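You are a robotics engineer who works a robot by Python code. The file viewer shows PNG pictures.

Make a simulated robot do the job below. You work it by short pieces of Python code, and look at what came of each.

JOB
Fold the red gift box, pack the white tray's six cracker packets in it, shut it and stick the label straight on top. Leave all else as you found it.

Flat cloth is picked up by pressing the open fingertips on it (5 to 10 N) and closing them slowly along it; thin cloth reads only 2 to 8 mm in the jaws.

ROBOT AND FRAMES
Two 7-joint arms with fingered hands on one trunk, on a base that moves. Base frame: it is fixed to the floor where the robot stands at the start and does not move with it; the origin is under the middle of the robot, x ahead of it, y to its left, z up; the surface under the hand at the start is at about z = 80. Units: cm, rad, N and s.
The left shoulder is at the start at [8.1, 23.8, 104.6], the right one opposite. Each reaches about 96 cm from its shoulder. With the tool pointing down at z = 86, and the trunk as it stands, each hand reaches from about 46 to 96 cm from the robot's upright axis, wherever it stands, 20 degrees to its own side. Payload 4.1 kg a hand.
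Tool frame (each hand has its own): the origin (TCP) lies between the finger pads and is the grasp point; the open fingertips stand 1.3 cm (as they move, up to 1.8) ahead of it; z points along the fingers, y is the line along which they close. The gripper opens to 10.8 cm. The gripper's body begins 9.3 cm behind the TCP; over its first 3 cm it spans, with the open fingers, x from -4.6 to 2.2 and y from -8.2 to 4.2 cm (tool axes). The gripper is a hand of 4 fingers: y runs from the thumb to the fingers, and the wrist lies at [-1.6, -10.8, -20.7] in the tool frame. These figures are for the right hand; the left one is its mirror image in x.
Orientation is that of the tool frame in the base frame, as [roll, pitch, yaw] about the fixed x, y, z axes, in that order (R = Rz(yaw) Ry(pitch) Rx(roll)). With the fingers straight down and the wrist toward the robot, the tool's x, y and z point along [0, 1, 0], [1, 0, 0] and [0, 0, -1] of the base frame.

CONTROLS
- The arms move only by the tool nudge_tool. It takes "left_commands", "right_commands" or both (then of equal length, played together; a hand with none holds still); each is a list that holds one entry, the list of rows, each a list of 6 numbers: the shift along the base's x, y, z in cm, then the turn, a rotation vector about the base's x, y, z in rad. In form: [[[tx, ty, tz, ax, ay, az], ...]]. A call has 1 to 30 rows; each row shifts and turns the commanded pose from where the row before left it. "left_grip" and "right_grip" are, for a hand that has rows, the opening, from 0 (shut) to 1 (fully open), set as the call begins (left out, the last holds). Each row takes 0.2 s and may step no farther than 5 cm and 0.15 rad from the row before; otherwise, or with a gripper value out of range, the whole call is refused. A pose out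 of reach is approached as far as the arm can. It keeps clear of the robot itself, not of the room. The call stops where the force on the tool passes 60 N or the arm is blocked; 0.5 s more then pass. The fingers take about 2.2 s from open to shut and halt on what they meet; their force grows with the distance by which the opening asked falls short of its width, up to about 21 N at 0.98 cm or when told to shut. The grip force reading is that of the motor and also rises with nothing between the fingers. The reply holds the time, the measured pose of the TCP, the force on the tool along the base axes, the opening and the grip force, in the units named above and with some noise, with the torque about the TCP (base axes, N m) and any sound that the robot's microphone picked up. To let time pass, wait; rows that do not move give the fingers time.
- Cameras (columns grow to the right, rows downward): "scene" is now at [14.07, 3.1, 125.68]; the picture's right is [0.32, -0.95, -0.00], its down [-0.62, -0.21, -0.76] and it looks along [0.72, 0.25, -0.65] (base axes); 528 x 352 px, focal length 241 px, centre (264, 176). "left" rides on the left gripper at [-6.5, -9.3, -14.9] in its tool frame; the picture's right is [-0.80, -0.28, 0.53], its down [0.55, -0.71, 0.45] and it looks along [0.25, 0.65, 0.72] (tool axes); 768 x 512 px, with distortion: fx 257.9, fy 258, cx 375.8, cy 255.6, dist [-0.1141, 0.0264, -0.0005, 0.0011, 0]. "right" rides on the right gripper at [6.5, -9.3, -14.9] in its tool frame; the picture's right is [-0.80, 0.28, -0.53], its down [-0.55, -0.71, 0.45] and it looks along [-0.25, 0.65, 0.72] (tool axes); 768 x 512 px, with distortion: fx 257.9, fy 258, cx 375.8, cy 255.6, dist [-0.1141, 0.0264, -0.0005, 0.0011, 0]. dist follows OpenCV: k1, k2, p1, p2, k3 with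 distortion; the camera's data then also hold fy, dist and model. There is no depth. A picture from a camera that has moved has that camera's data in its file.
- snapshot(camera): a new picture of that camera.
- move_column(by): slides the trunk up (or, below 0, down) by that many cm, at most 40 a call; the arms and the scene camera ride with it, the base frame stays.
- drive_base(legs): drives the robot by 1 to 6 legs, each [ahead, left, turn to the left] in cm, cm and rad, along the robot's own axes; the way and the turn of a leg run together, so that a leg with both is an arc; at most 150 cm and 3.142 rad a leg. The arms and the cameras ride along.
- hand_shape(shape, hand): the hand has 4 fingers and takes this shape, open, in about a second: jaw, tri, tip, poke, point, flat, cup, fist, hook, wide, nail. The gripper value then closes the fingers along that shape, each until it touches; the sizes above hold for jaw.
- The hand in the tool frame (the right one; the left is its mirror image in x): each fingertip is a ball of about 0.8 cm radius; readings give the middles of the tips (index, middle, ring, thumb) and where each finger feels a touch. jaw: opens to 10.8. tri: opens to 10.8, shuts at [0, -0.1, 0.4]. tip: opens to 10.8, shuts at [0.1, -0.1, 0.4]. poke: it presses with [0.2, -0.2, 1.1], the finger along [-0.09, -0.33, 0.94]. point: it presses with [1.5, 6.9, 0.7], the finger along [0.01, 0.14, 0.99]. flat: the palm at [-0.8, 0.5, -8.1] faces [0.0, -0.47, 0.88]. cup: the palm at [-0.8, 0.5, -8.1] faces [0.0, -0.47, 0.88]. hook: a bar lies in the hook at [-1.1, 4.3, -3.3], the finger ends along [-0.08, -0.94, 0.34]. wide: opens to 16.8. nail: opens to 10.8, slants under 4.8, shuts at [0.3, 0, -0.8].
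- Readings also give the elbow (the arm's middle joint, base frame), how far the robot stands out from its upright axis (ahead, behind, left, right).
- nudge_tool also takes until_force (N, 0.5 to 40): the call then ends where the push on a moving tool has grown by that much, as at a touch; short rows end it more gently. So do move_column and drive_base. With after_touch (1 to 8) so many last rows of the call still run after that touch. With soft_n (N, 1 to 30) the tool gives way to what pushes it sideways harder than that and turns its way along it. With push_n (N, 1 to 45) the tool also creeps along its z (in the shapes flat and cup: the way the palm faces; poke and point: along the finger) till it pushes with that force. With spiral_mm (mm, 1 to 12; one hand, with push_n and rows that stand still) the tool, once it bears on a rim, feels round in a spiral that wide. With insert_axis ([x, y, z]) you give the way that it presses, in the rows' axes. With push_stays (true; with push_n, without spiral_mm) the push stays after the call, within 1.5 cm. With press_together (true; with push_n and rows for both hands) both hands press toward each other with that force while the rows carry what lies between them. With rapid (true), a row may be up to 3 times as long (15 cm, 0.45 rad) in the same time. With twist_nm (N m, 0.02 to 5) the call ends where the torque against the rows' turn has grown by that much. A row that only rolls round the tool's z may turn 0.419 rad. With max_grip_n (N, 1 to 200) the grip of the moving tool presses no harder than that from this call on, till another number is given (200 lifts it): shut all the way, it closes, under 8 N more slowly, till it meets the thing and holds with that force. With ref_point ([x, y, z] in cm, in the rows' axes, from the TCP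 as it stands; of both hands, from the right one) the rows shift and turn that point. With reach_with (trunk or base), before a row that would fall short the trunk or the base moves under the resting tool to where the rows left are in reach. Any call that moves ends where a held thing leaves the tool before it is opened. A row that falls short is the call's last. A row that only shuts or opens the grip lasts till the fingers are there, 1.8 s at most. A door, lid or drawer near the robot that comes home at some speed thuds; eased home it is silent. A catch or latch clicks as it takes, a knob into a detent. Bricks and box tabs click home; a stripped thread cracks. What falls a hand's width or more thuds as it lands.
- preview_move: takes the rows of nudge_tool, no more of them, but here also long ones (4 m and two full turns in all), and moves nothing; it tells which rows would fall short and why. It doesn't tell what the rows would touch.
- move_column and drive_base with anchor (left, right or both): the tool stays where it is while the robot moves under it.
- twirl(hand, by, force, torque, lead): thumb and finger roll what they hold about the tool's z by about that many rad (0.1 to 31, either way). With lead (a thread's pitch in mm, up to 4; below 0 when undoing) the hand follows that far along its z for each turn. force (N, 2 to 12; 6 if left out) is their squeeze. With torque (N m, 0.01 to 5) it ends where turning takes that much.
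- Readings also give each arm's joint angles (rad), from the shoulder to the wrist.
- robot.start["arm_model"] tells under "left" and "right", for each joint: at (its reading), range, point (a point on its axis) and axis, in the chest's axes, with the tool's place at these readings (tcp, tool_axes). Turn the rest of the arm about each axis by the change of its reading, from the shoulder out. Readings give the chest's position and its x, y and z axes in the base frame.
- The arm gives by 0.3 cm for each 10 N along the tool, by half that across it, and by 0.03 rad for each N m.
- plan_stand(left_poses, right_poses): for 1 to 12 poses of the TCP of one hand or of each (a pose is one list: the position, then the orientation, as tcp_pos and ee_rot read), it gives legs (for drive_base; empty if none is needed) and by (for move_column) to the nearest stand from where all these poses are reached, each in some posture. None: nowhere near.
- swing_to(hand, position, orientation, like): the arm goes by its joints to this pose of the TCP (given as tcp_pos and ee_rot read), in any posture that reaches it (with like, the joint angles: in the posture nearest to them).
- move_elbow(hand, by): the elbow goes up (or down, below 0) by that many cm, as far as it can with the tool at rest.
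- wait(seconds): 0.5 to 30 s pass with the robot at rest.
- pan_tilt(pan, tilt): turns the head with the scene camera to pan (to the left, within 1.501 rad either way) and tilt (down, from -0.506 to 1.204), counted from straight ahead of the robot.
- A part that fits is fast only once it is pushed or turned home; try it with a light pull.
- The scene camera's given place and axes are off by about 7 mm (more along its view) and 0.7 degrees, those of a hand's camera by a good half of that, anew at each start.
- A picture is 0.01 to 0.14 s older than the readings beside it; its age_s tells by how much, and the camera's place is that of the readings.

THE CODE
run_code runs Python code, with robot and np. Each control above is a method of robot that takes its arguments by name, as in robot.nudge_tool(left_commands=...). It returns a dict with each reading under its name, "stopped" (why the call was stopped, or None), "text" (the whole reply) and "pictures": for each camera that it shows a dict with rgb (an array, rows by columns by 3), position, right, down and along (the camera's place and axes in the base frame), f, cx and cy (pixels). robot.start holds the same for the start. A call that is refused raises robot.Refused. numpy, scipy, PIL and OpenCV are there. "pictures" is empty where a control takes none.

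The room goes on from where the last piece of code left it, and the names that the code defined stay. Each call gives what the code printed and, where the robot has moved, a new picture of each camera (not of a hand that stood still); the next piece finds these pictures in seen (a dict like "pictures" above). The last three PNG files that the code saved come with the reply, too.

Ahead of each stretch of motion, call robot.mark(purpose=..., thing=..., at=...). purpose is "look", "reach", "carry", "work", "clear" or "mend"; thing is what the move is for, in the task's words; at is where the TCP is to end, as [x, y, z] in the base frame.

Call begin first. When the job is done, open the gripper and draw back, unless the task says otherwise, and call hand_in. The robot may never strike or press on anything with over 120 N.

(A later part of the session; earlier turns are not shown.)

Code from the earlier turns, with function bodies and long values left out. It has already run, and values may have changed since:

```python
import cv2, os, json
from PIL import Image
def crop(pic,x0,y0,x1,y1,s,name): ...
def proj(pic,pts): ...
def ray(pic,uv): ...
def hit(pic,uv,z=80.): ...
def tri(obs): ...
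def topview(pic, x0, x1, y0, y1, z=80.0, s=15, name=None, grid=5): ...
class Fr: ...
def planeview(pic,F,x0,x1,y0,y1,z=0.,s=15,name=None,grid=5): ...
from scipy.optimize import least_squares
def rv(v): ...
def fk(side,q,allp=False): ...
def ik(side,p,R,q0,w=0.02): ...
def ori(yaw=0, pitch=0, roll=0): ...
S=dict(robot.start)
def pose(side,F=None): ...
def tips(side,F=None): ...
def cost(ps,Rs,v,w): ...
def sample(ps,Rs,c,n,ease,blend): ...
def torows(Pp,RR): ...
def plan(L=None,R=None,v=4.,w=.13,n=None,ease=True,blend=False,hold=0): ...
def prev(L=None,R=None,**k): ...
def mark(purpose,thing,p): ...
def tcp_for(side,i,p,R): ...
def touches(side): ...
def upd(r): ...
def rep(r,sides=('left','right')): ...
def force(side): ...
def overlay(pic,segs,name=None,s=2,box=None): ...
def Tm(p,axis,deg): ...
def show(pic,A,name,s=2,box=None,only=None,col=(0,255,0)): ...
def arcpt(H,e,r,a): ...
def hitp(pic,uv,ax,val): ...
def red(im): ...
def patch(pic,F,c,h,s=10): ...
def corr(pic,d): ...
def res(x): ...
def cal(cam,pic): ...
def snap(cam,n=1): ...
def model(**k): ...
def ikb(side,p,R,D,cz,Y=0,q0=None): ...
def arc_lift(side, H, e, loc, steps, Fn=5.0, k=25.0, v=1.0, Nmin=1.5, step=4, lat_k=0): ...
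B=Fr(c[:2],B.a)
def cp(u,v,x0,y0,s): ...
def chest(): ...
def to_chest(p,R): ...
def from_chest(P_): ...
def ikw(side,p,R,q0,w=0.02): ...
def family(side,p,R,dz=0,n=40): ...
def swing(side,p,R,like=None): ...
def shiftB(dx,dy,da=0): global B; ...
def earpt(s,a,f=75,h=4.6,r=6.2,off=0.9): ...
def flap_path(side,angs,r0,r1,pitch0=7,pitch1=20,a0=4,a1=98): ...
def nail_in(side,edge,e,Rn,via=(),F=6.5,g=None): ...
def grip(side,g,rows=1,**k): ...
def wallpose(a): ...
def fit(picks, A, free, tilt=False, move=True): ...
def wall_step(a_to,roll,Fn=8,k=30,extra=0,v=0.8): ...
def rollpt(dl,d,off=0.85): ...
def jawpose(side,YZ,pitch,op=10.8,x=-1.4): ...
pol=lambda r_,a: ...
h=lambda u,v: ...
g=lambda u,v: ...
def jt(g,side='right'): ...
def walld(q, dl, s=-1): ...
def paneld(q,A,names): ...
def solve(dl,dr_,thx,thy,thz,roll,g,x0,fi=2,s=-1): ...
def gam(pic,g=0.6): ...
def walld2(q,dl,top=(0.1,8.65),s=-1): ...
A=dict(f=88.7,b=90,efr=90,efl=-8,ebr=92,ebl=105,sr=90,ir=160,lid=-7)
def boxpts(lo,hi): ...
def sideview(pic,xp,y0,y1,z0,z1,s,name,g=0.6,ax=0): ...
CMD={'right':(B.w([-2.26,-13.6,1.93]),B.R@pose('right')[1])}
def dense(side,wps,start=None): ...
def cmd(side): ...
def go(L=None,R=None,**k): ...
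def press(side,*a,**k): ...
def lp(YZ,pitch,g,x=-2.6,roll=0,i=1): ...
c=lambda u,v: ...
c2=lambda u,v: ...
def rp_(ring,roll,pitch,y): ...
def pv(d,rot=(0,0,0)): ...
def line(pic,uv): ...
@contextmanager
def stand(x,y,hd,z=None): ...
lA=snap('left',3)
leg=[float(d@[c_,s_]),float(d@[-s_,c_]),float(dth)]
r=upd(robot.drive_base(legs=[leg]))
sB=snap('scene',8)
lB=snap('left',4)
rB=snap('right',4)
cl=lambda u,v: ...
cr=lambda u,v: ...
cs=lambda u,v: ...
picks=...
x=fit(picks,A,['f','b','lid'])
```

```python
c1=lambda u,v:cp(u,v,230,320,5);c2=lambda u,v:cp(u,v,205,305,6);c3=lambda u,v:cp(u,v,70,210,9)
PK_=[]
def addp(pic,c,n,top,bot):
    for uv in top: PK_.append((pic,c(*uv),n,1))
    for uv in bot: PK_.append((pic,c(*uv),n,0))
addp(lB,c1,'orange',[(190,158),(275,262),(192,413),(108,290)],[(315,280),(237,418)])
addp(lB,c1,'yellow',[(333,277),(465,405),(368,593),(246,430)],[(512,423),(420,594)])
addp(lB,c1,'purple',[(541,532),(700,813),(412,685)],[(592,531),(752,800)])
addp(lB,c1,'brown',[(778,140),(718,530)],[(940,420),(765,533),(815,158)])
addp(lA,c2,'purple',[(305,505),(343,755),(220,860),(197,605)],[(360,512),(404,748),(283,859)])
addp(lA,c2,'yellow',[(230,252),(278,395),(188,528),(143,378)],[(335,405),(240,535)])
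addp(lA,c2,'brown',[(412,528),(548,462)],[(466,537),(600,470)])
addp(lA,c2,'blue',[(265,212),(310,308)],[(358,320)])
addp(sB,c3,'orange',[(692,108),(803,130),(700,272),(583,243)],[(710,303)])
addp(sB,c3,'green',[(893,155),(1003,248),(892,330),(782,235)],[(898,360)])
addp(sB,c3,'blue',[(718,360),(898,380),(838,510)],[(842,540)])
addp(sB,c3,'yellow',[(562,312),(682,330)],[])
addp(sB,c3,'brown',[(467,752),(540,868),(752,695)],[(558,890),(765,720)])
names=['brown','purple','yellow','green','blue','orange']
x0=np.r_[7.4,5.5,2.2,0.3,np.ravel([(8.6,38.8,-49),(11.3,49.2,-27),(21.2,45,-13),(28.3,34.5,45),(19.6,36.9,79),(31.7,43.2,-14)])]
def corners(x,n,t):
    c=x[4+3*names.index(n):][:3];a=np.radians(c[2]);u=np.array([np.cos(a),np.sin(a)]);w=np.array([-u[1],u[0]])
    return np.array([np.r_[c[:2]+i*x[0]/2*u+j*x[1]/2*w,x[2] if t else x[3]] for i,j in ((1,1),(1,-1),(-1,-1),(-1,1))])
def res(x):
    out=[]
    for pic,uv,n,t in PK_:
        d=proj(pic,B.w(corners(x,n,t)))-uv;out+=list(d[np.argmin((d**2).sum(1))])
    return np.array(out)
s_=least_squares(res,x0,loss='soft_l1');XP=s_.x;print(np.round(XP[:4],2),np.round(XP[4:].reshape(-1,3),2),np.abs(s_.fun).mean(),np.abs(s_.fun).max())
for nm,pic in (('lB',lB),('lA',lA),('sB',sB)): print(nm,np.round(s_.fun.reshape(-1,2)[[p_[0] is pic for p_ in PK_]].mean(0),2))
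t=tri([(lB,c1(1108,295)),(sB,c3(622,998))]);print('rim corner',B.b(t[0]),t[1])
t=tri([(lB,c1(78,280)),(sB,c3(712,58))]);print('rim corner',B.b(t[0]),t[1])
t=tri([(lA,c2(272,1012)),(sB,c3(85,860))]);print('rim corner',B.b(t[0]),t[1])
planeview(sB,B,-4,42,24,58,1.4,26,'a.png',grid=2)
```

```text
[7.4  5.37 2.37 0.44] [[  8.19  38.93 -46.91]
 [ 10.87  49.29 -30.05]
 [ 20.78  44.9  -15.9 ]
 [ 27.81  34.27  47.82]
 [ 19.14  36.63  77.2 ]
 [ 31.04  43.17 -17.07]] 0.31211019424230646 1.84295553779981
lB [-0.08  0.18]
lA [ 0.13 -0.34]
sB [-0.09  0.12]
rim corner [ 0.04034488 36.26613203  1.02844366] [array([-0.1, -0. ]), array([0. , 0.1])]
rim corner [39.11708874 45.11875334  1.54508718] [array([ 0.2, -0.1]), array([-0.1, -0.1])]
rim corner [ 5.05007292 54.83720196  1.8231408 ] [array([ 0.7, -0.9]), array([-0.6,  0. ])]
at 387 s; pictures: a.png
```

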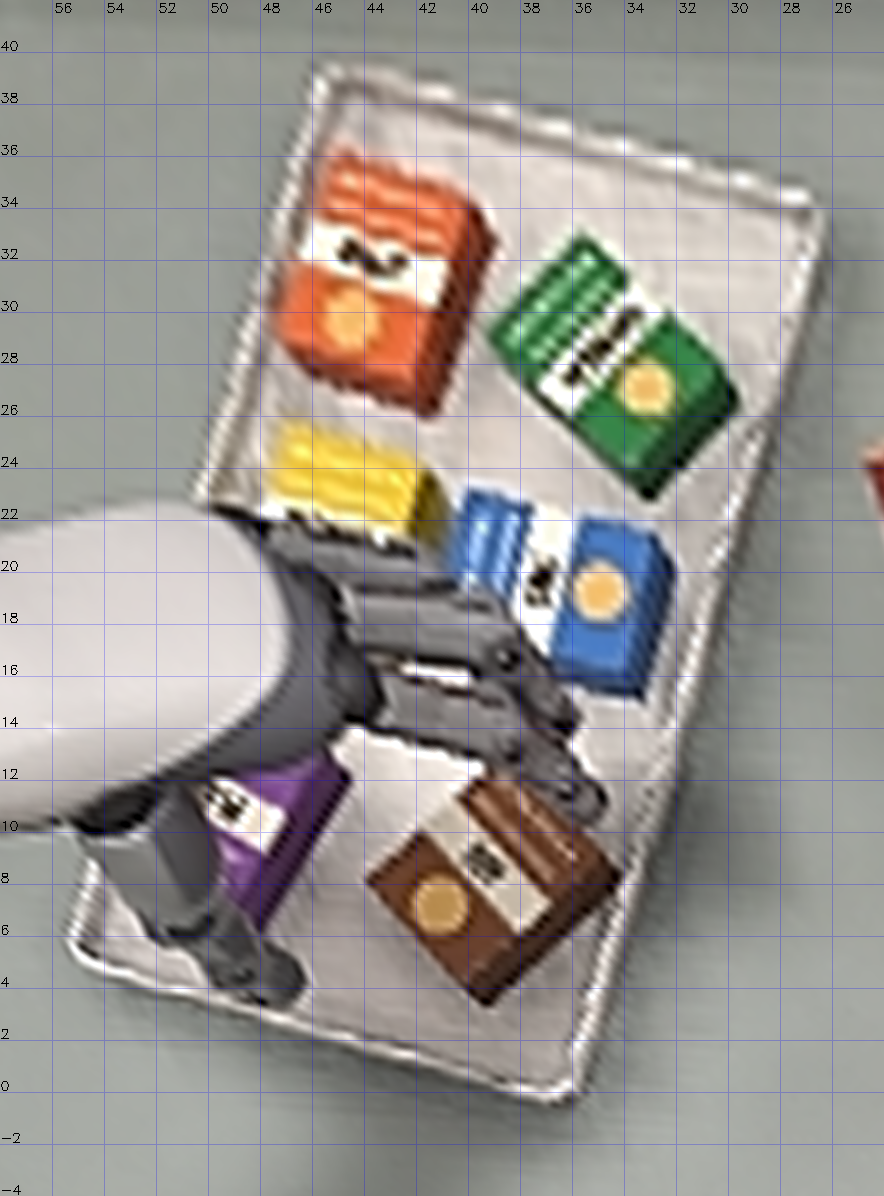

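```python
PW={n:(B.w([*XP[4+3*i:6+3*i],0]),XP[6+3*i]+np.degrees(B.a)) for i,n in enumerate(names)}
ZG=1.95
def gpose(n,off,across=False):
    c=B.b(PW[n][0]);a=PW[n][1]-np.degrees(B.a)-(90 if across else 0);R_=ori(a,0,0)
    return np.array([c[0],c[1],ZG])-off*R_[:,0],R_
def pick(n,off,via,g,across=False):
    p_,R_=gpose(n,off,across)
    r=go(L=list(via)+[(p_+[0,0,5.0],R_),(p_+[0,0,2.2],R_)],lg=g,v=4,blend=True,quiet=True,m=('reach','%s cracker packet'%n,'left'))
    if r['stopped']: rep(r);return False
    CMD['left']=(np.array(S['left_tcp_pos']),B.R@pose('left')[1]) if False else CMD.get('left')
    r=go(L=[(p_,R_)],n=3,quiet=True,m=('reach','%s cracker packet'%n,'left'))
    print('at',np.round(pose('left')[0]-p_,2),np.round(force('left'),1),touches('left'))
    if r['stopped'] or np.linalg.norm(force('left'))>4: rep(r);return False
    r=grip('left',0.0,max_grip_n=9);return True
print(np.round(gpose('brown',0)[1],2))
ok=pick('brown',0.0,[],0.8)
pl=snap('left',2);crop(gam(pl,0.8),250,180,560,480,3,'a.png')
```

```text
[[ 0.73  0.68  0.  ]
 [ 0.68 -0.73  0.  ]
 [ 0.    0.   -1.  ]]
at [-0.04 -0.04 -0.16] [-0.2 -0.3  0.2] None
t 391.6 stopped: None
left p [ 8.2  39.    1.73] F [-0.7  0.1 -0.4] T [-0.01  0.02  0.01] open 7.02 ff 9.1 q [-0.03  0.76 -0.2   1.87  1.02 -1.05 -0.48]
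   tips [[10.55, 35.14, 1.32], [11.91, 36.42, 1.33], [13.26, 37.7, 1.79], [5.53, 42.44, 1.48]] touch [[10.17, 35.68, 1.26], [11.45, 36.92, 1.3], [12.7, 38.0, 1.72], [5.94, 41.98, 1.5]]
at 392 s; pictures: scene, left, a.png
```

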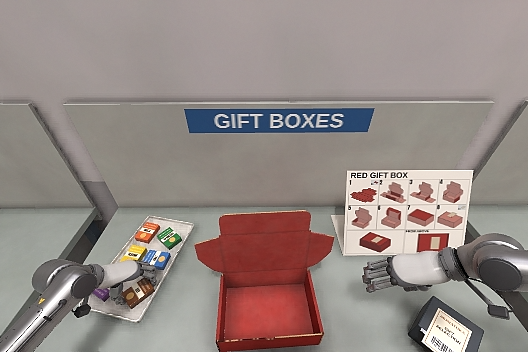

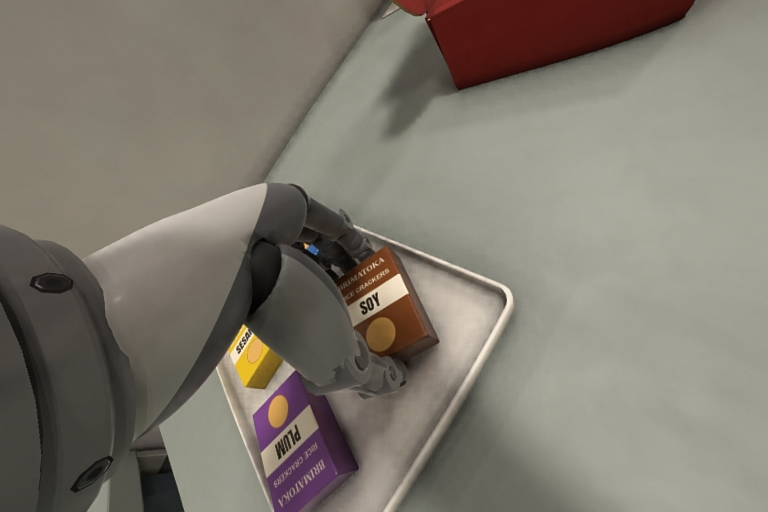

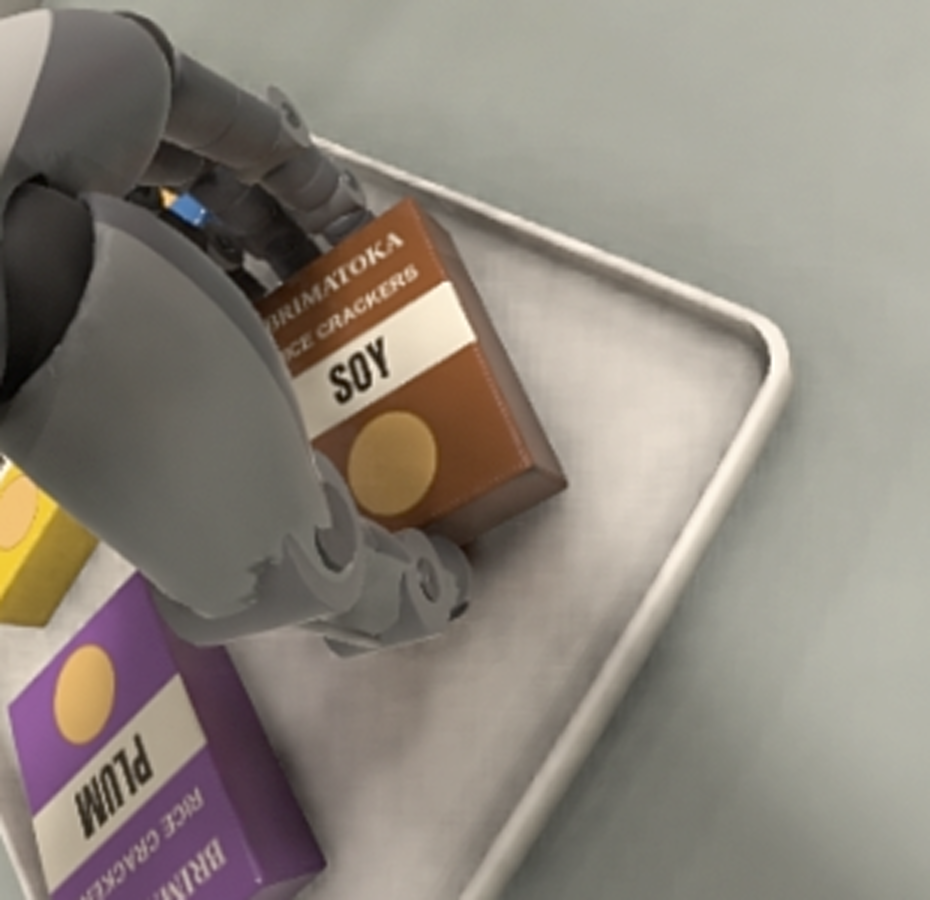

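```python
def carry(n,xy,yaw,off,layer,via):
    global zgr
    p,R=pose('left');zgr=p[2];R_=ori(yaw,0,0);CMD.pop('left',None)
    pt=np.array([xy[0],xy[1],zgr-0.42+0.25+1.95*layer])-off*R_[:,0]
    wp=[(p+[0,0,3.5],R)]+list(via)+[(np.r_[pt[:2]+[-0.3,0.8],11.8],R_),(np.r_[pt[:2],7.5],R_),(pt+[0,0,1.3],R_)]
    r=go(L=wp,v=4,blend=True,quiet=True,m=('carry','%s cracker packet'%n,'left'))
    print('above',np.round(pose('left')[0]-pt,2),np.round(force('left'),1),S['left_opening']);
    if r['stopped'] or 'short' in r['text']: rep(r)
    return pt,R_
def setdown(n,pt,R_,g):
    CMD.pop('left',None)
    r=go(L=[(pt+[0,0,0.03],R_)],n=3,ease=False,quiet=True,m=('carry','%s cracker packet'%n,'left'))
    print('down',np.round(pose('left')[0]-pt,2),np.round(force('left'),1))
    mark('clear','%s cracker packet'%n,pt);r=grip('left',g)
pt,Rp_=carry('brown',(0.4,-5.75),0,0.0,0,[((4,33,11),ori(-38,0,0)),((-0.5,20,13),ori(-22,0,0)),((-0.5,6,13),ori(-8,0,0))])
pl=snap('left',2);ps=snap('scene',2);show(pl,A,'a.png',2,(150,60,650,512),only=['base','front','back','sr','sl']);crop(gam(ps,0.8),185,200,345,352,6,'c.png')
```

```text
above [-0.01 -0.21  1.46] [-0.4  0.2 -0.1] 6.98
at 396 s; pictures: scene, left, a.png, c.png
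```

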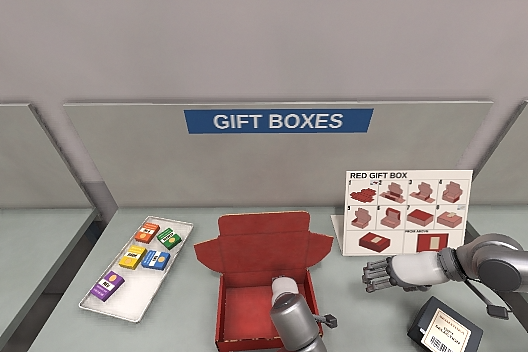

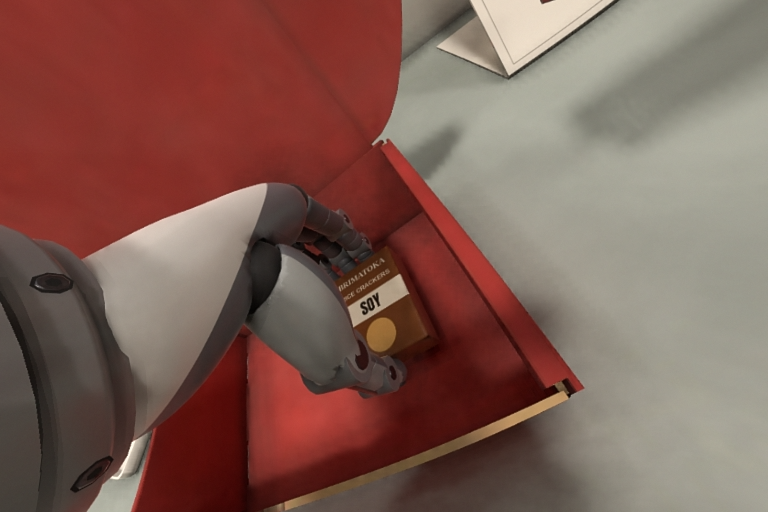

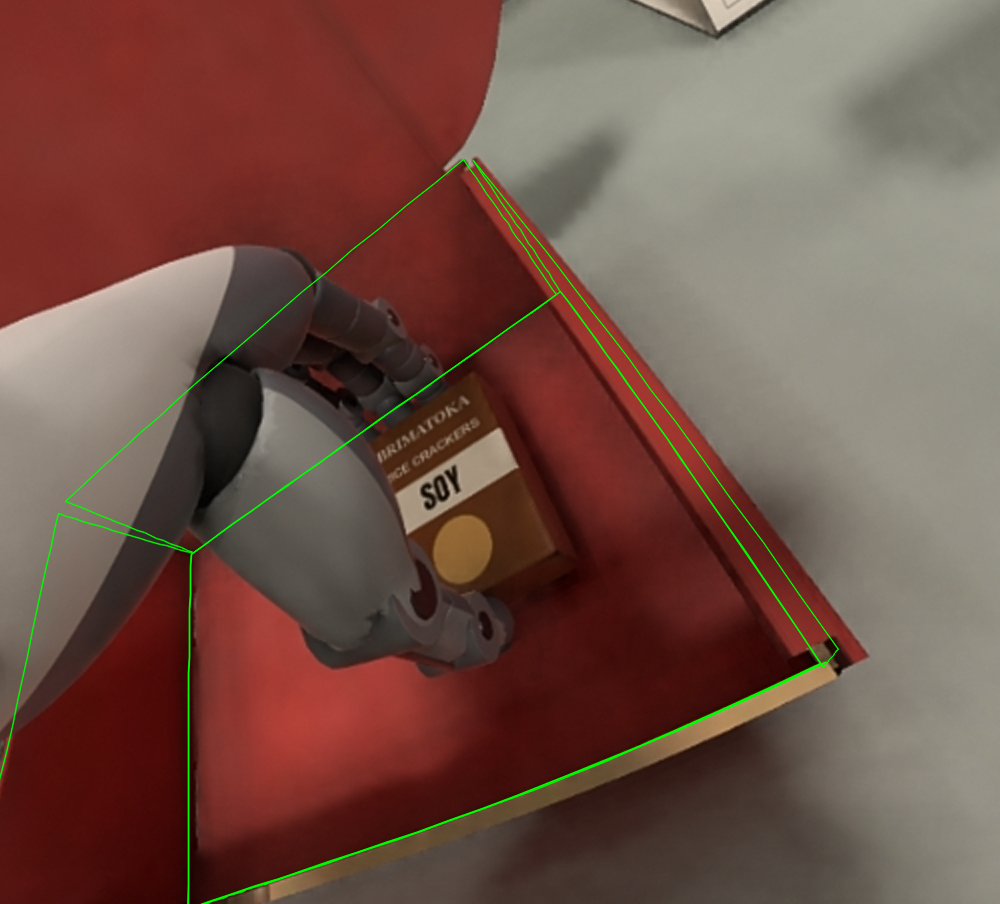

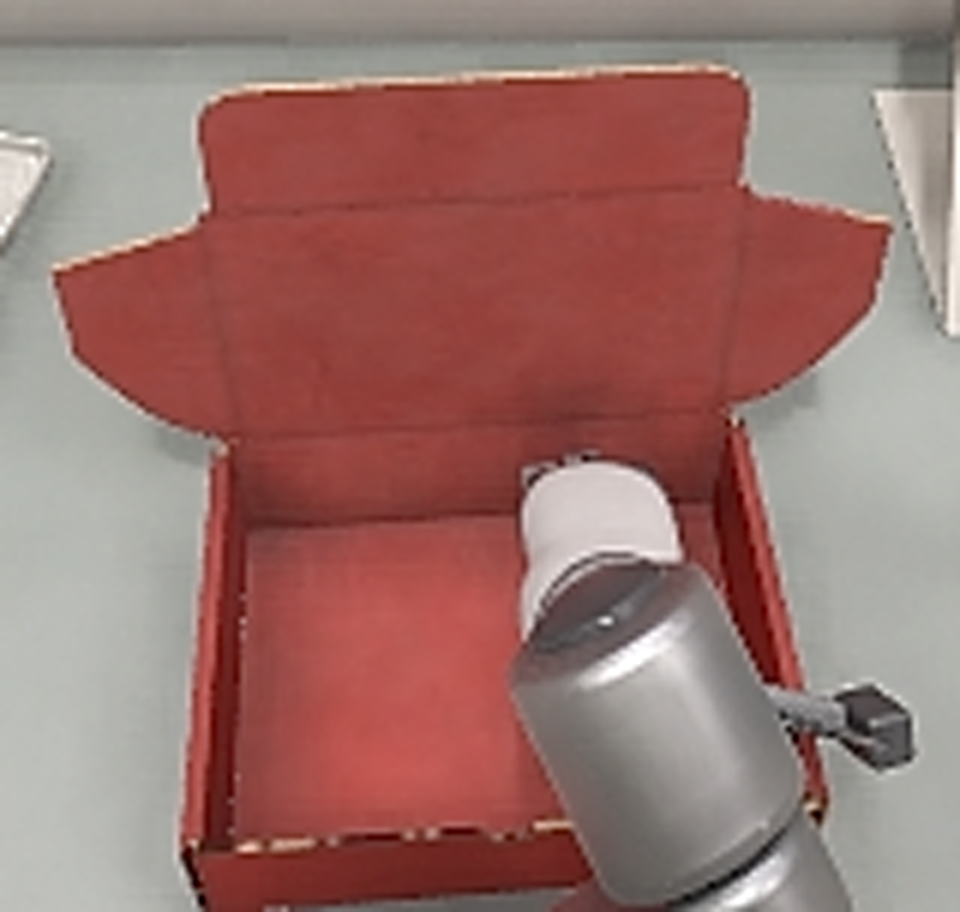

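```python
setdown('brown',pt,Rp_,0.8)
def out_via(*rest):
    p,R=pose('left');CMD.pop('left',None)
    return [(np.r_[p[:2],7.0],R),(np.r_[p[:2]+[-0.4,1.0],11.3],R)]+list(rest)
ok=pick('purple',0.6,out_via(((-0.5,8,12.5),ori(-6,0,0)),((0,24,12.5),ori(-15,0,0)),((8,43,10),ori(-27,0,0))),0.8)
ps=snap('scene',2);crop(gam(ps,0.8),70,200,345,352,4.5,'c.png')
```

```text
down [ 0.05 -0.    0.13] [-0.2 -0.6  3.8]
t 398.7 stopped: None
left p [ 0.48 -5.6   1.61] F [-1.4 -0.6  0.6] T [0.02 0.01 0.05] open 8.5 ff 0.0 q [ 0.18  0.01 -1.07  1.69 -0.45 -1.5   1.17]
   tips [[5.56, -6.52, 1.2], [5.51, -4.7, 1.19], [5.57, -2.94, 1.62], [-4.66, -4.96, 1.37]] touch None
at [ 0.06  0.02 -0.07] [-0.2 -0.2 -0.2] None
t 405.7 stopped: None
left p [10.62 48.79  1.91] F [-0.2  0.6 -0.3] T [-0.02 -0.02 -0.03] open 7.12 ff 8.5 q [ 0.01  1.07 -0.42  1.74  1.08 -0.67 -0.16]
   tips [[14.04, 45.91, 1.44], [15.05, 47.41, 1.56], [15.85, 49.05, 1.94], [7.18, 51.33, 1.56]] touch [[13.49, 46.16, 1.47], [14.41, 47.81, 1.46], [15.28, 49.32, 1.92], [7.59, 51.1, 1.55]]
at 406 s; pictures: scene, left, c.png
```

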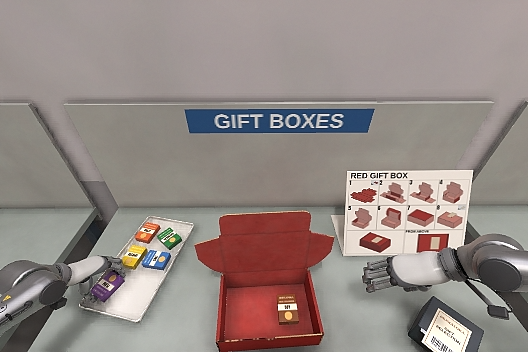

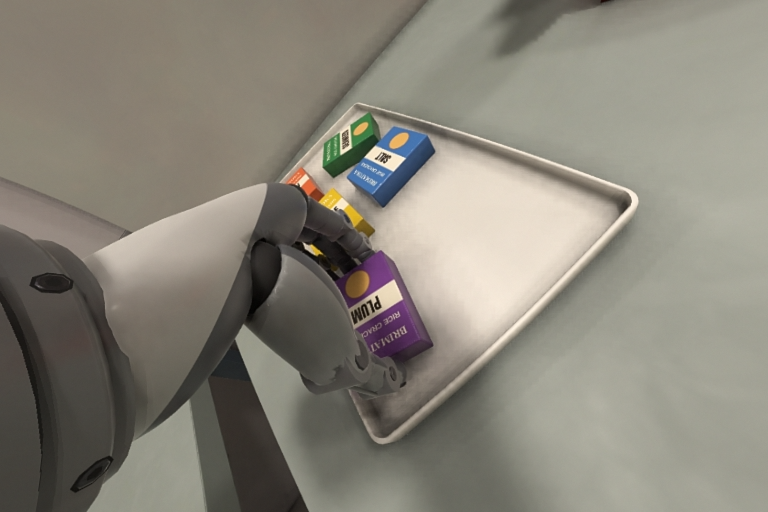

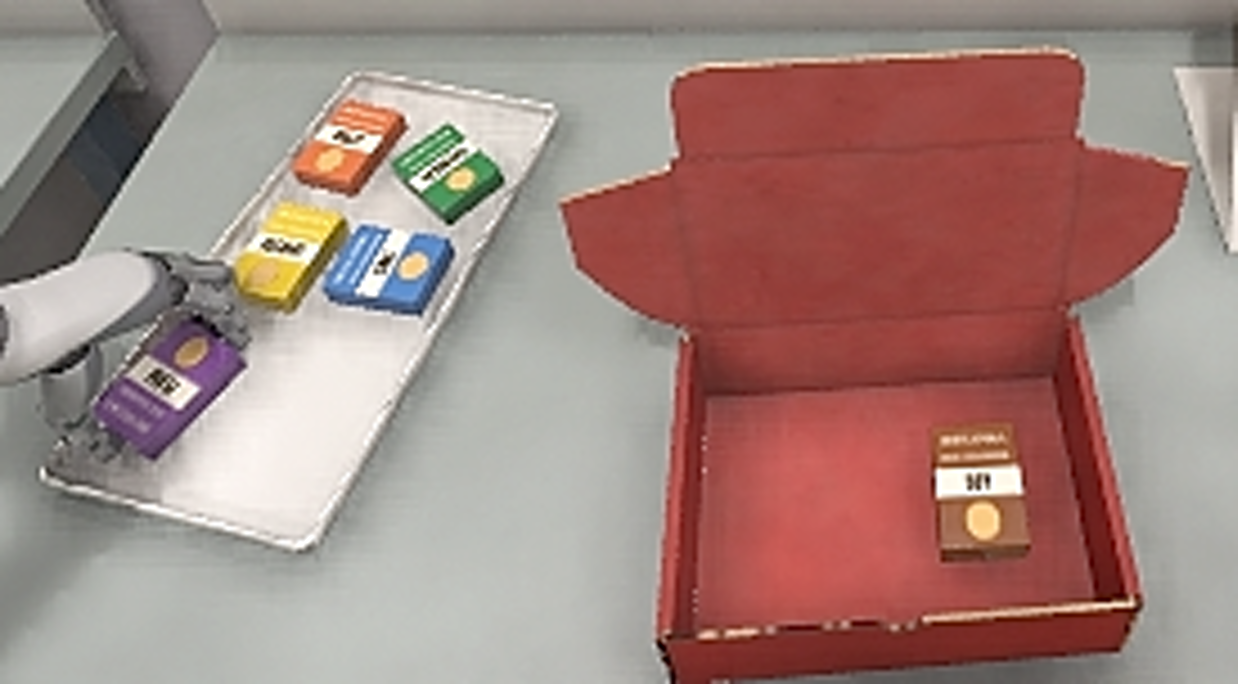

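```python
print([np.round(hitp(ps,cp(u,v,70,200,4.5),2,2.25)[:2],2) for u,v in ((933,425),(1012,422),(1025,545),(940,548))])
def carry(n,xy,yaw,off,layer,via):
    p,R=pose('left');R_=ori(yaw,0,0);CMD.pop('left',None)
    pt=np.array([xy[0],xy[1],p[2]-0.07+1.95*layer])-off*R_[:,0]
    wp=[(p+[0,0,3.5],R)]+list(via)+[(np.r_[pt[:2]+[-0.3,0.8],11.8],R_),(np.r_[pt[:2],7.5],R_),(pt+[0,0,2.6],R_)]
    r=go(L=wp,v=4,blend=True,quiet=True,m=('carry','%s cracker packet'%n,'left'))
    print('above',np.round(pose('left')[0]-pt,2),np.round(force('left'),1),S['left_opening'])
    if r['stopped'] or 'short' in r['text'] or np.linalg.norm(force('left'))>3: rep(r);raise RuntimeError('check')
    return pt,R_
def setdown(n,pt,R_,g):
    CMD.pop('left',None)
    r=go(L=[(pt,R_)],n=4,quiet=True,m=('carry','%s cracker packet'%n,'left'))
    print('down',np.round(pose('left')[0]-pt,2),np.round(force('left'),1))
    if r['stopped'] or np.linalg.norm(force('left'))>9: rep(r);raise RuntimeError('check')
    mark('clear','%s cracker packet'%n,pt);r=grip('left',g)
pt,Rp_=carry('purple',(0.4,0.2),0,0.6,0,[((7,42,10.5),ori(-25,0,0)),((-0.5,24,13),ori(-14,0,0)),((-0.5,10,13),ori(-5,0,0))])
setdown('purple',pt,Rp_,0.8)
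ok=pick('yellow',0.6,out_via(((-0.5,12,12.5),ori(-4,0,0)),((1,25,12.5),ori(-8,0,0)),((16,40.5,10),ori(-14,0,0))),0.79)
ps=snap('scene',2);crop(gam(ps,0.8),70,200,345,352,4.5,'c.png')
```

```text
[array([ 4.35, -3.25]), array([ 4.21, -8.54]), array([-3.29, -8.12]), array([-3.13, -2.89])]
above [-0.16 -0.05  2.56] [ 0.6 -0.4 -0.7] 7.02
down [0.1  0.01 0.04] [ 0.7 -0.1 -0.2]
t 412.8 stopped: None
left p [ 0.49 -0.39  1.9 ] F [ 0.  -0.3  0.1] T [-0.01 -0.04  0.01] open 8.61 ff 0.1 q [ 0.12  0.11 -1.02  1.82 -0.42 -1.49  1.12]
   tips [[5.68, -1.19, 1.48], [5.58, 0.63, 1.48], [5.64, 2.37, 1.86], [-4.6, 0.13, 1.5]] touch None
at [-0.06  0.07  0.11] [-0.2  1.  -0.5] [None, [27.37, 43.46, 2.71], None, None]
t 420.1 stopped: None
left p [20.58 44.4   2.05] F [ 0.2 -0.1 -0.2] T [ 0.03 -0.02 -0.01] open 7.01 ff 9.1 q [ 0.22  0.82 -0.41  1.56  0.74 -0.82  0.15]
   tips [[24.47, 42.39, 1.75], [25.06, 44.09, 1.68], [25.55, 45.86, 2.08], [16.58, 46.02, 1.64]] touch [[24.02, 42.47, 1.66], [24.52, 44.26, 1.63], [25.06, 46.04, 2.11], [17.18, 45.95, 1.78]]
at 420 s; pictures: scene, left, c.png
```

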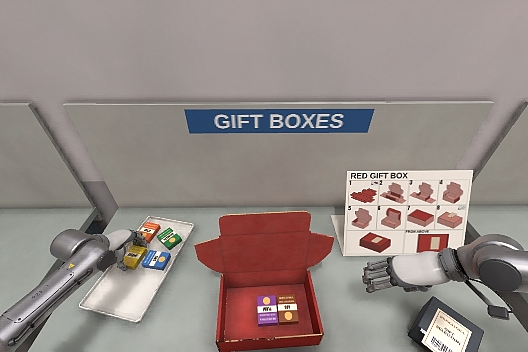

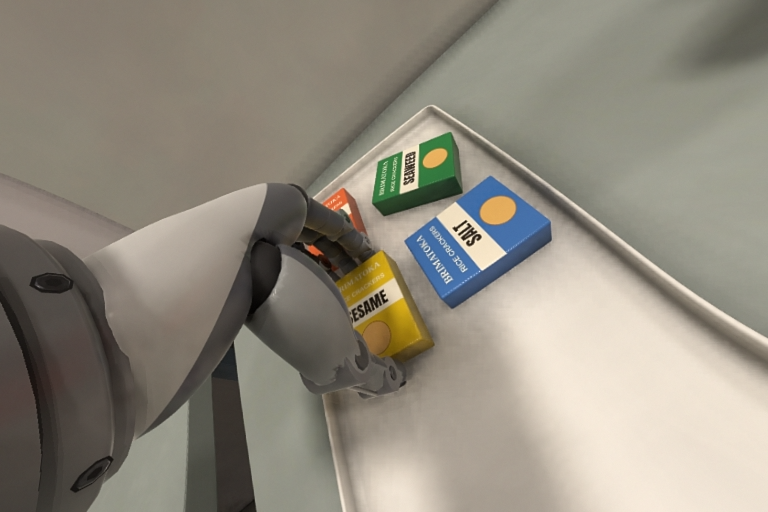

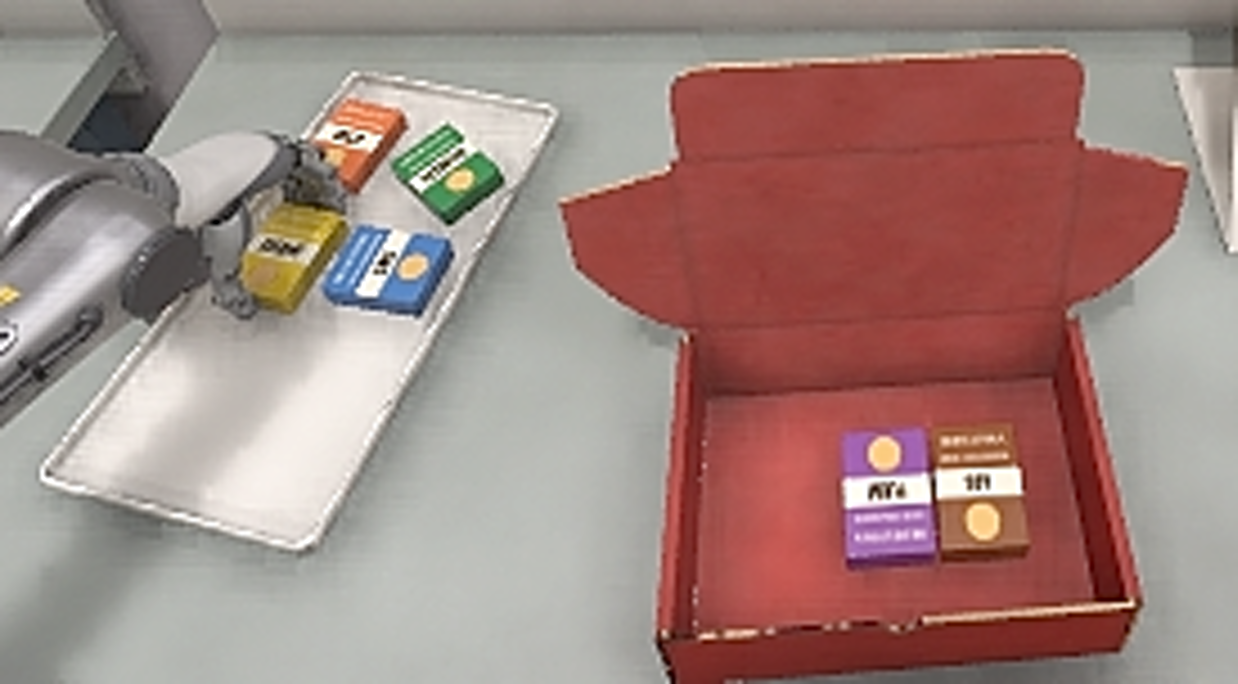

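```python
pl=seen['left'];pl=cal('left',pl)
for n,uvs in (('green',[(451,132),(455,166),(372,203),(377,161)]),('blue',[(492,176),(551,222),(444,299),(405,240)])):
    q_=np.array([hitp(pl,uv,2,2.37)[:2] for uv in uvs]);print(n,np.round(q_.mean(0),2),np.round(B.b(PW[n][0])[:2],2))
pt,Rp_=carry('yellow',(0.4,6.0),0,0.6,0,[((15,40,10.5),ori(-14,0,0)),((1,26,13),ori(-8,0,0)),((-0.3,13,13),ori(-3,0,0))])
setdown('yellow',pt,Rp_,0.79)
ok=pick('green',0.6,out_via(((-0.3,14,12.5),ori(-6,0,0)),((3,26,12.5),ori(-16,0,0)),((22,32.5,10),ori(-37,0,0))),0.62,across=True)
ps=snap('scene',2);crop(gam(ps,0.8),70,200,345,352,4.5,'c.png')
```

```text
green [28.16 34.  ] [27.81 34.27]
blue [19.01 36.44] [19.14 36.63]
above [ 0.28 -0.09  2.63] [-0.4 -0.2 -0.6] 7.04
down [-0.22  0.03 -0.08] [ 0.1 -0.6 -0.8]
t 427.0 stopped: None
left p [0.19 5.45 1.91] F [-0.2 -0.3  0. ] T [ 0.    0.01 -0.03] open 8.45 ff 0.1 q [ 0.07  0.23 -0.98  1.94 -0.39 -1.47  1.08]
   tips [[5.23, 4.57, 1.51], [5.25, 6.36, 1.52], [5.28, 8.25, 1.92], [-4.96, 6.09, 1.69]] touch None
at [-0.11 -0.02 -0.07] [ 1.  -0.3  0. ] None
t 434.0 stopped: None
left p [27.29 33.78  1.91] F [0.  0.1 0.7] T [ 0.01 -0.   -0.03] open 5.12 ff 9.0 q [ 0.54  0.75 -0.63  1.32  1.14 -0.82 -0.36]
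   tips [[29.09, 30.94, 1.41], [30.42, 32.28, 1.51], [31.6, 33.68, 1.89], [24.86, 36.33, 1.57]] touch [[28.65, 31.46, 1.38], [29.99, 32.73, 1.54], [31.07, 34.07, 1.82], [25.46, 35.89, 1.71]]
at 434 s; pictures: scene, left, c.png
```

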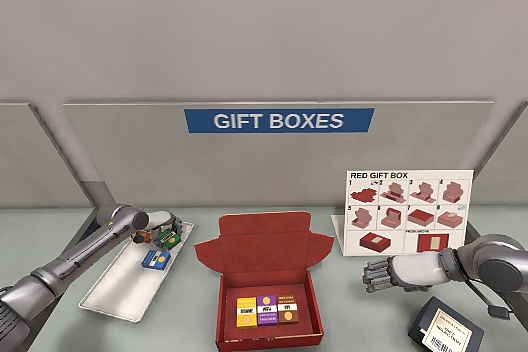

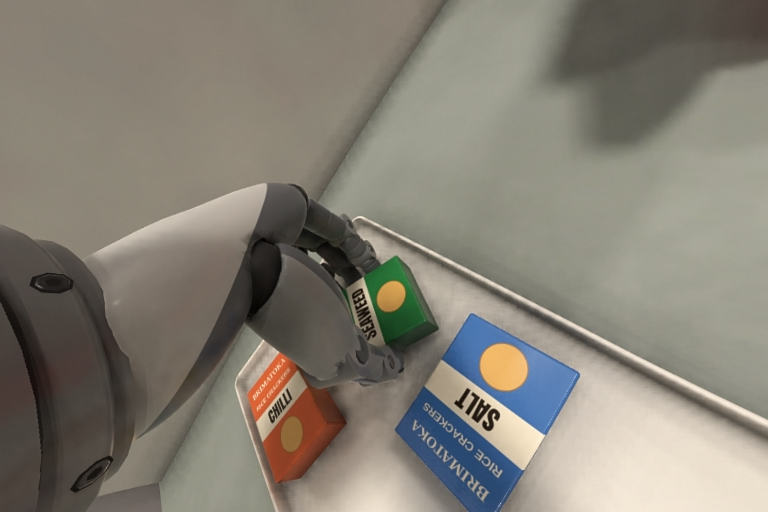

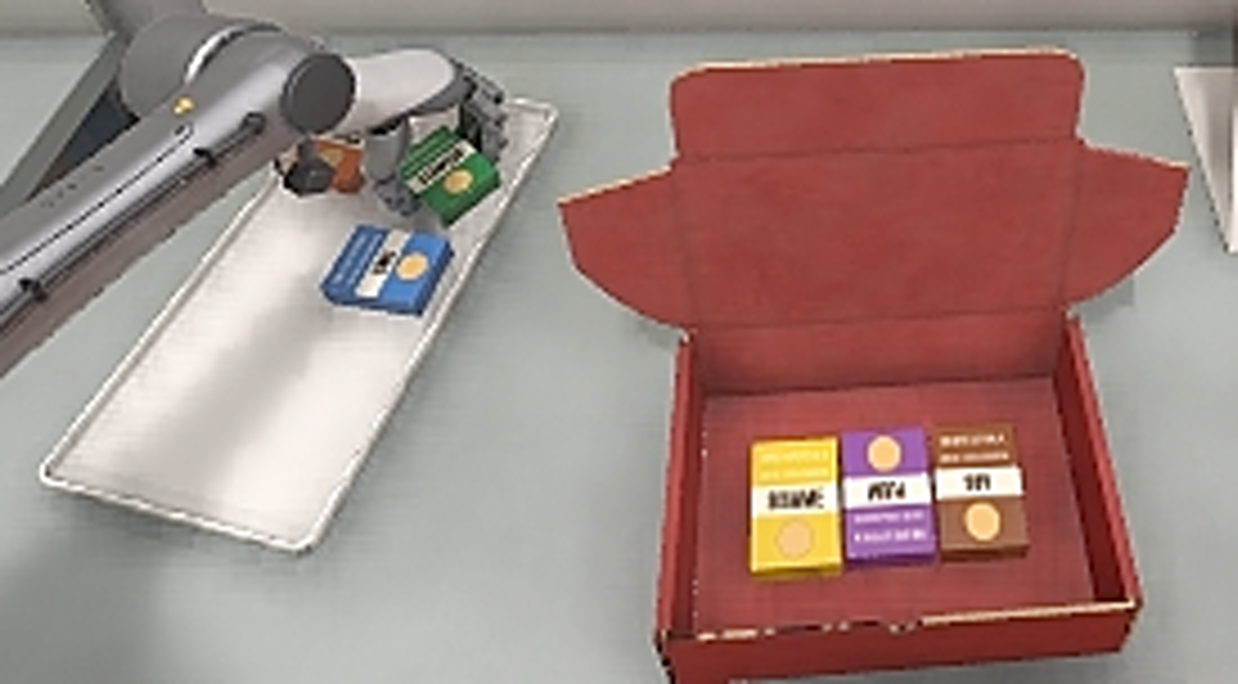

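```python
pl=cal('left',seen['left'])
q_=np.array([hitp(pl,uv,2,2.37)[:2] for uv in [(471,313),(580,373),(396,429)]]);print('blue',np.round((q_[1]+q_[2])/2,2),np.degrees(np.arctan2(*(q_[2]-q_[0])[::-1])))
q_=np.array([hitp(pl,uv,2,2.37)[:2] for uv in [(325,421),(277,482),(248,392)]]);print('orange',np.round((q_[0]+q_[2])/2,2),np.degrees(np.arctan2(*(q_[2]-q_[1])[::-1])),np.round(B.b(PW['orange'][0]),2))
pt,Rp_=carry('green',(0.4,-3.75),0,0.6,1,[((21,32.5,10.5),ori(-36,0,0)),((3,27,13),ori(-18,0,0)),((-0.3,12,13),ori(-7,0,0))])
setdown('green',pt,Rp_,0.62)
ok=pick('blue',0.6,out_via(((-0.3,10,12.5),ori(-4,0,0)),((1.5,25,12.5),ori(-8,0,0)),((15,34,10),ori(-12,0,0))),0.62,across=True)
ps=snap('scene',2);crop(gam(ps,0.8),70,200,345,352,4.5,'c.png')
```

```text
blue [18.98 36.46] 77.25787329569106
orange [31.4  42.99] -18.877927385207155 [31.04 43.17  0.  ]
above [-0.01  0.03  2.63] [-0.6  0.6  0.1] 4.97
down [ 0.12 -0.05  0.54] [-0.2 -1.4 10.2]
t 440.2 stopped: None
left p [ 0.52 -4.4   4.33] F [-0.2 -1.4 10.2] T [ 0.06  0.04 -0.06] open 5.02 ff 9.1 q [ 0.22  0.06 -1.09  1.79 -0.4  -1.59  1.18]
   tips [[3.82, -5.29, 3.93], [3.82, -3.51, 3.87], [3.84, -1.57, 4.37], [-2.9, -4.12, 4.05]] touch [[3.17, -5.3, 3.99], [3.23, -3.59, 3.87], [3.2, -1.55, 4.32], [-2.32, -4.07, 3.99]]
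right p [ -2.21 -30.12  16.  ] F [ 0.1 -0.   0.6] T [0.   0.   0.01] open 8.47 ff 0.1 q [ 0.87  1.61 -1.48  2.31  1.72 -0.3  -0.98]
   tips [[-2.23, -25.27, 15.71], [-0.41, -25.38, 16.25], [1.27, -25.75, 17.01], [-2.35, -34.88, 15.41]] touch None
Traceback (most recent call last):
  File "code196", line 5, in <module>
    setdown('green',pt,Rp_,0.62)
    ~~~~~~~^^^^^^^^^^^^^^^^^^^^^
  File "code194", line 14, in setdown
    if r['stopped'] or np.linalg.norm(force('left'))>9: rep(r);raise RuntimeError('check')
                                                               ^^^^^^^^^^^^^^^^^^^^^^^^^^^
RuntimeError: check
at 440 s; pictures: scene, left
```

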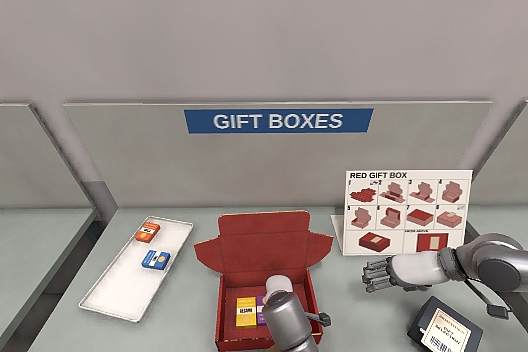

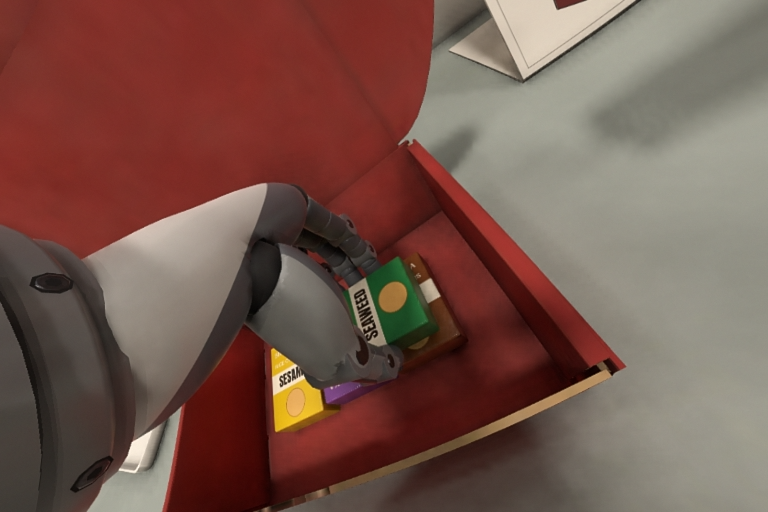

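```python
pl=snap('left',3);ps=snap('scene',3)
crop(gam(pl,0.7),255,235,485,445,5,'a.png');crop(gam(ps,0.8),225,285,275,335,16,'c.png')
```

```text
at 440 s; pictures: a.png, c.png
```

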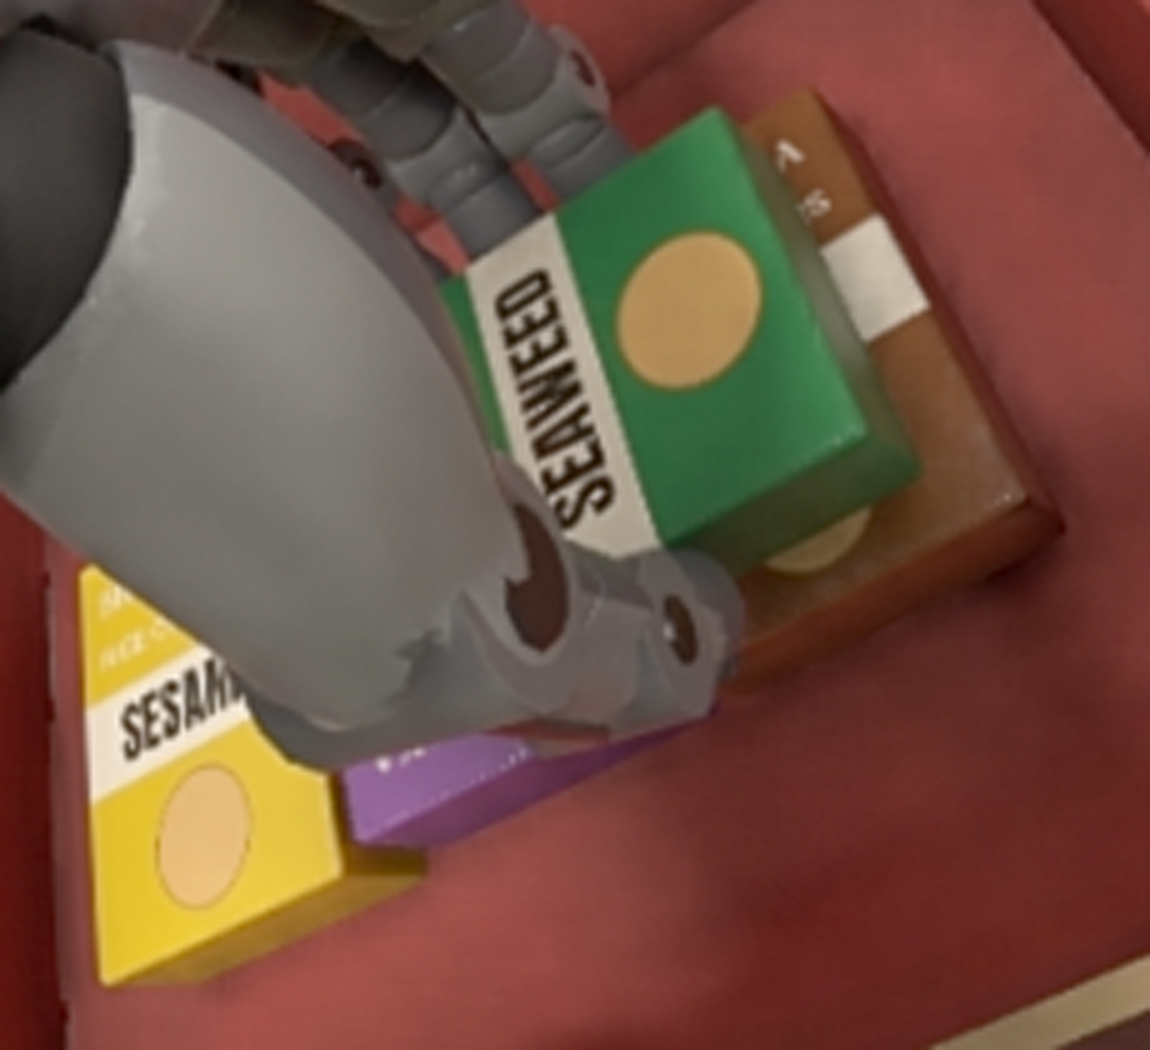

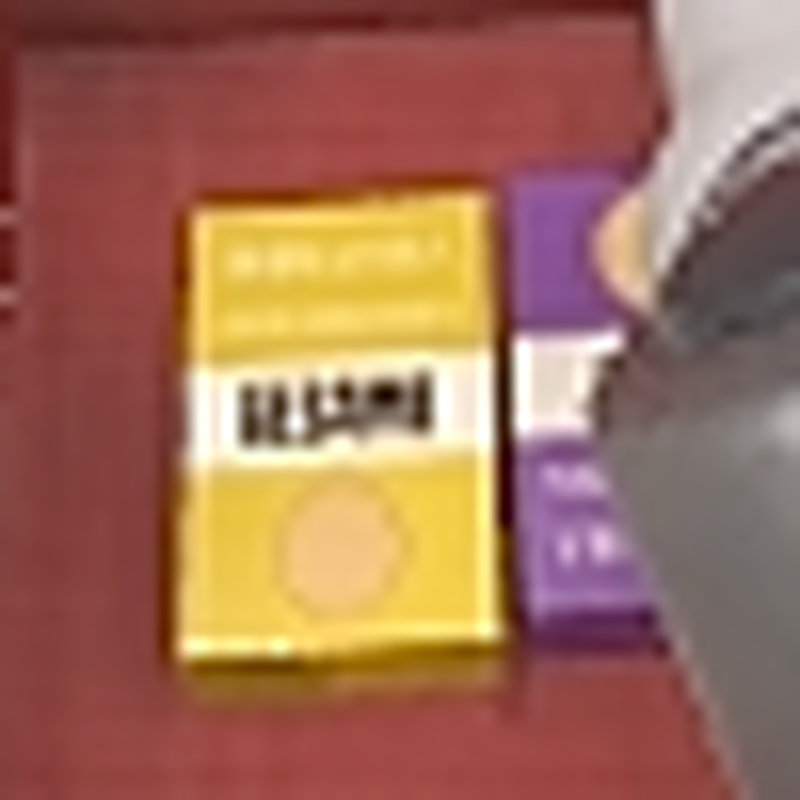

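```python
c1=lambda u,v:cp(u,v,255,235,5);c2=lambda u,v:cp(u,v,225,285,16)
for a,b in (((103,982),(180,655)),((342,875),(503,638)),((83,568),(192,207))):
    t=tri([(pl,c1(*a)),(ps,c2(*b))]);print(np.round(B.b(t[0]),2),np.round(t[1],1).tolist())
def height(top,bot,z0):
    b=hitp(pl,c1(*bot),2,z0);hs=np.linspace(1,3.5,251);e=[np.linalg.norm(proj(pl,B.w(b+[0,0,h]))-c1(*top)) for h in hs];return np.round(b,2),hs[np.argmin(e)],round(min(e),1)
print('yellow',height((342,875),(428,877),0.25),height((103,982),(200,980),0.25))
print('brown',height((1028,498),(1065,528),0.25))
for z0 in (2.25,2.7): print('green',height((866,432),(920,472),z0),[np.round(hitp(pl,c1(*uv),2,2*z0-0.25),2) for uv in ((716,106),(866,432))])
```

```text
[-3.48  8.69  2.24] [[-0.1, -0.4], [-0.0, 0.1]]
[-3.58  3.18  2.32] [[-0.1, -0.2], [-0.0, 0.1]]
[4.06 8.68 2.22] [[-0.0, -0.2], [-0.0, 0.1]]
yellow (array([-3.58,  3.19,  0.25]), np.float64(2.04), np.float64(0.3)) (array([-3.56,  8.53,  0.25]), np.float64(2.12), np.float64(0.1))
brown (array([-3.23, -8.44,  0.25]), np.float64(1.83), np.float64(0.1))
green (array([-2.3 , -7.37,  2.25]), np.float64(1.9100000000000001), np.float64(0.4)) [array([ 3.21, -7.48,  4.25]), array([-2.32, -7.42,  4.25])]
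green (array([-2.47, -7.47,  2.7 ]), np.float64(1.8599999999999999), np.float64(0.4)) [array([ 2.46, -7.69,  5.15]), array([-2.73, -7.63,  5.15])]
at 440 s; pictures: none, as the robot has not moved
```

```python
mark('clear','green cracker packet',pose('left')[0])
r=upd(robot.nudge_tool(left_commands=[[[0,0,0.3,0,0,0],[0,0,0.2,0,0,0],[0.]*6]],left_grip=0.62));rep(r,('left',))
PW['blue']=(B.w([19.0,36.5,0]),PW['blue'][1]);PW['orange']=(B.w([31.25,43.05,0]),PW['orange'][1]-0.8)
ok=pick('blue',0.6,out_via(((-0.3,10,12.5),ori(-4,0,0)),((1.5,25,12.5),ori(-8,0,0)),((15,34,10),ori(-12,0,0))),0.62,across=True)
ps=snap('scene',2);crop(gam(ps,0.8),70,200,345,352,4.5,'c.png')
```

```text
t 441.3 stopped: None
left p [ 0.46 -4.18  4.34] F [0.1 0.4 0.6] T [-0.02 -0.03  0.02] open 6.5 ff 0.1 q [ 0.22  0.06 -1.09  1.79 -0.4  -1.59  1.18]
   tips [[4.4, -5.07, 3.97], [4.52, -3.28, 3.91], [4.55, -1.34, 4.4], [-3.72, -3.81, 4.09]] touch None
at [ 0.03 -0.12 -0.12] [ 0.9 -0.5  1.1] None
t 448.1 stopped: None
left p [18.88 35.79  1.81] F [ 0.4 -1.3  0.2] T [-0.   -0.02  0.02] open 5.16 ff 9.4 q [ 0.21  0.74 -0.53  1.7   0.46 -0.91  0.48]
   tips [[21.93, 34.14, 1.45], [22.36, 36.11, 1.4], [22.75, 37.84, 1.86], [15.6, 36.86, 1.5]] touch [[21.27, 34.35, 1.45], [21.66, 36.13, 1.41], [22.18, 37.95, 1.78], [16.22, 36.71, 1.53]]
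at 448 s; pictures: scene, left, c.png
```

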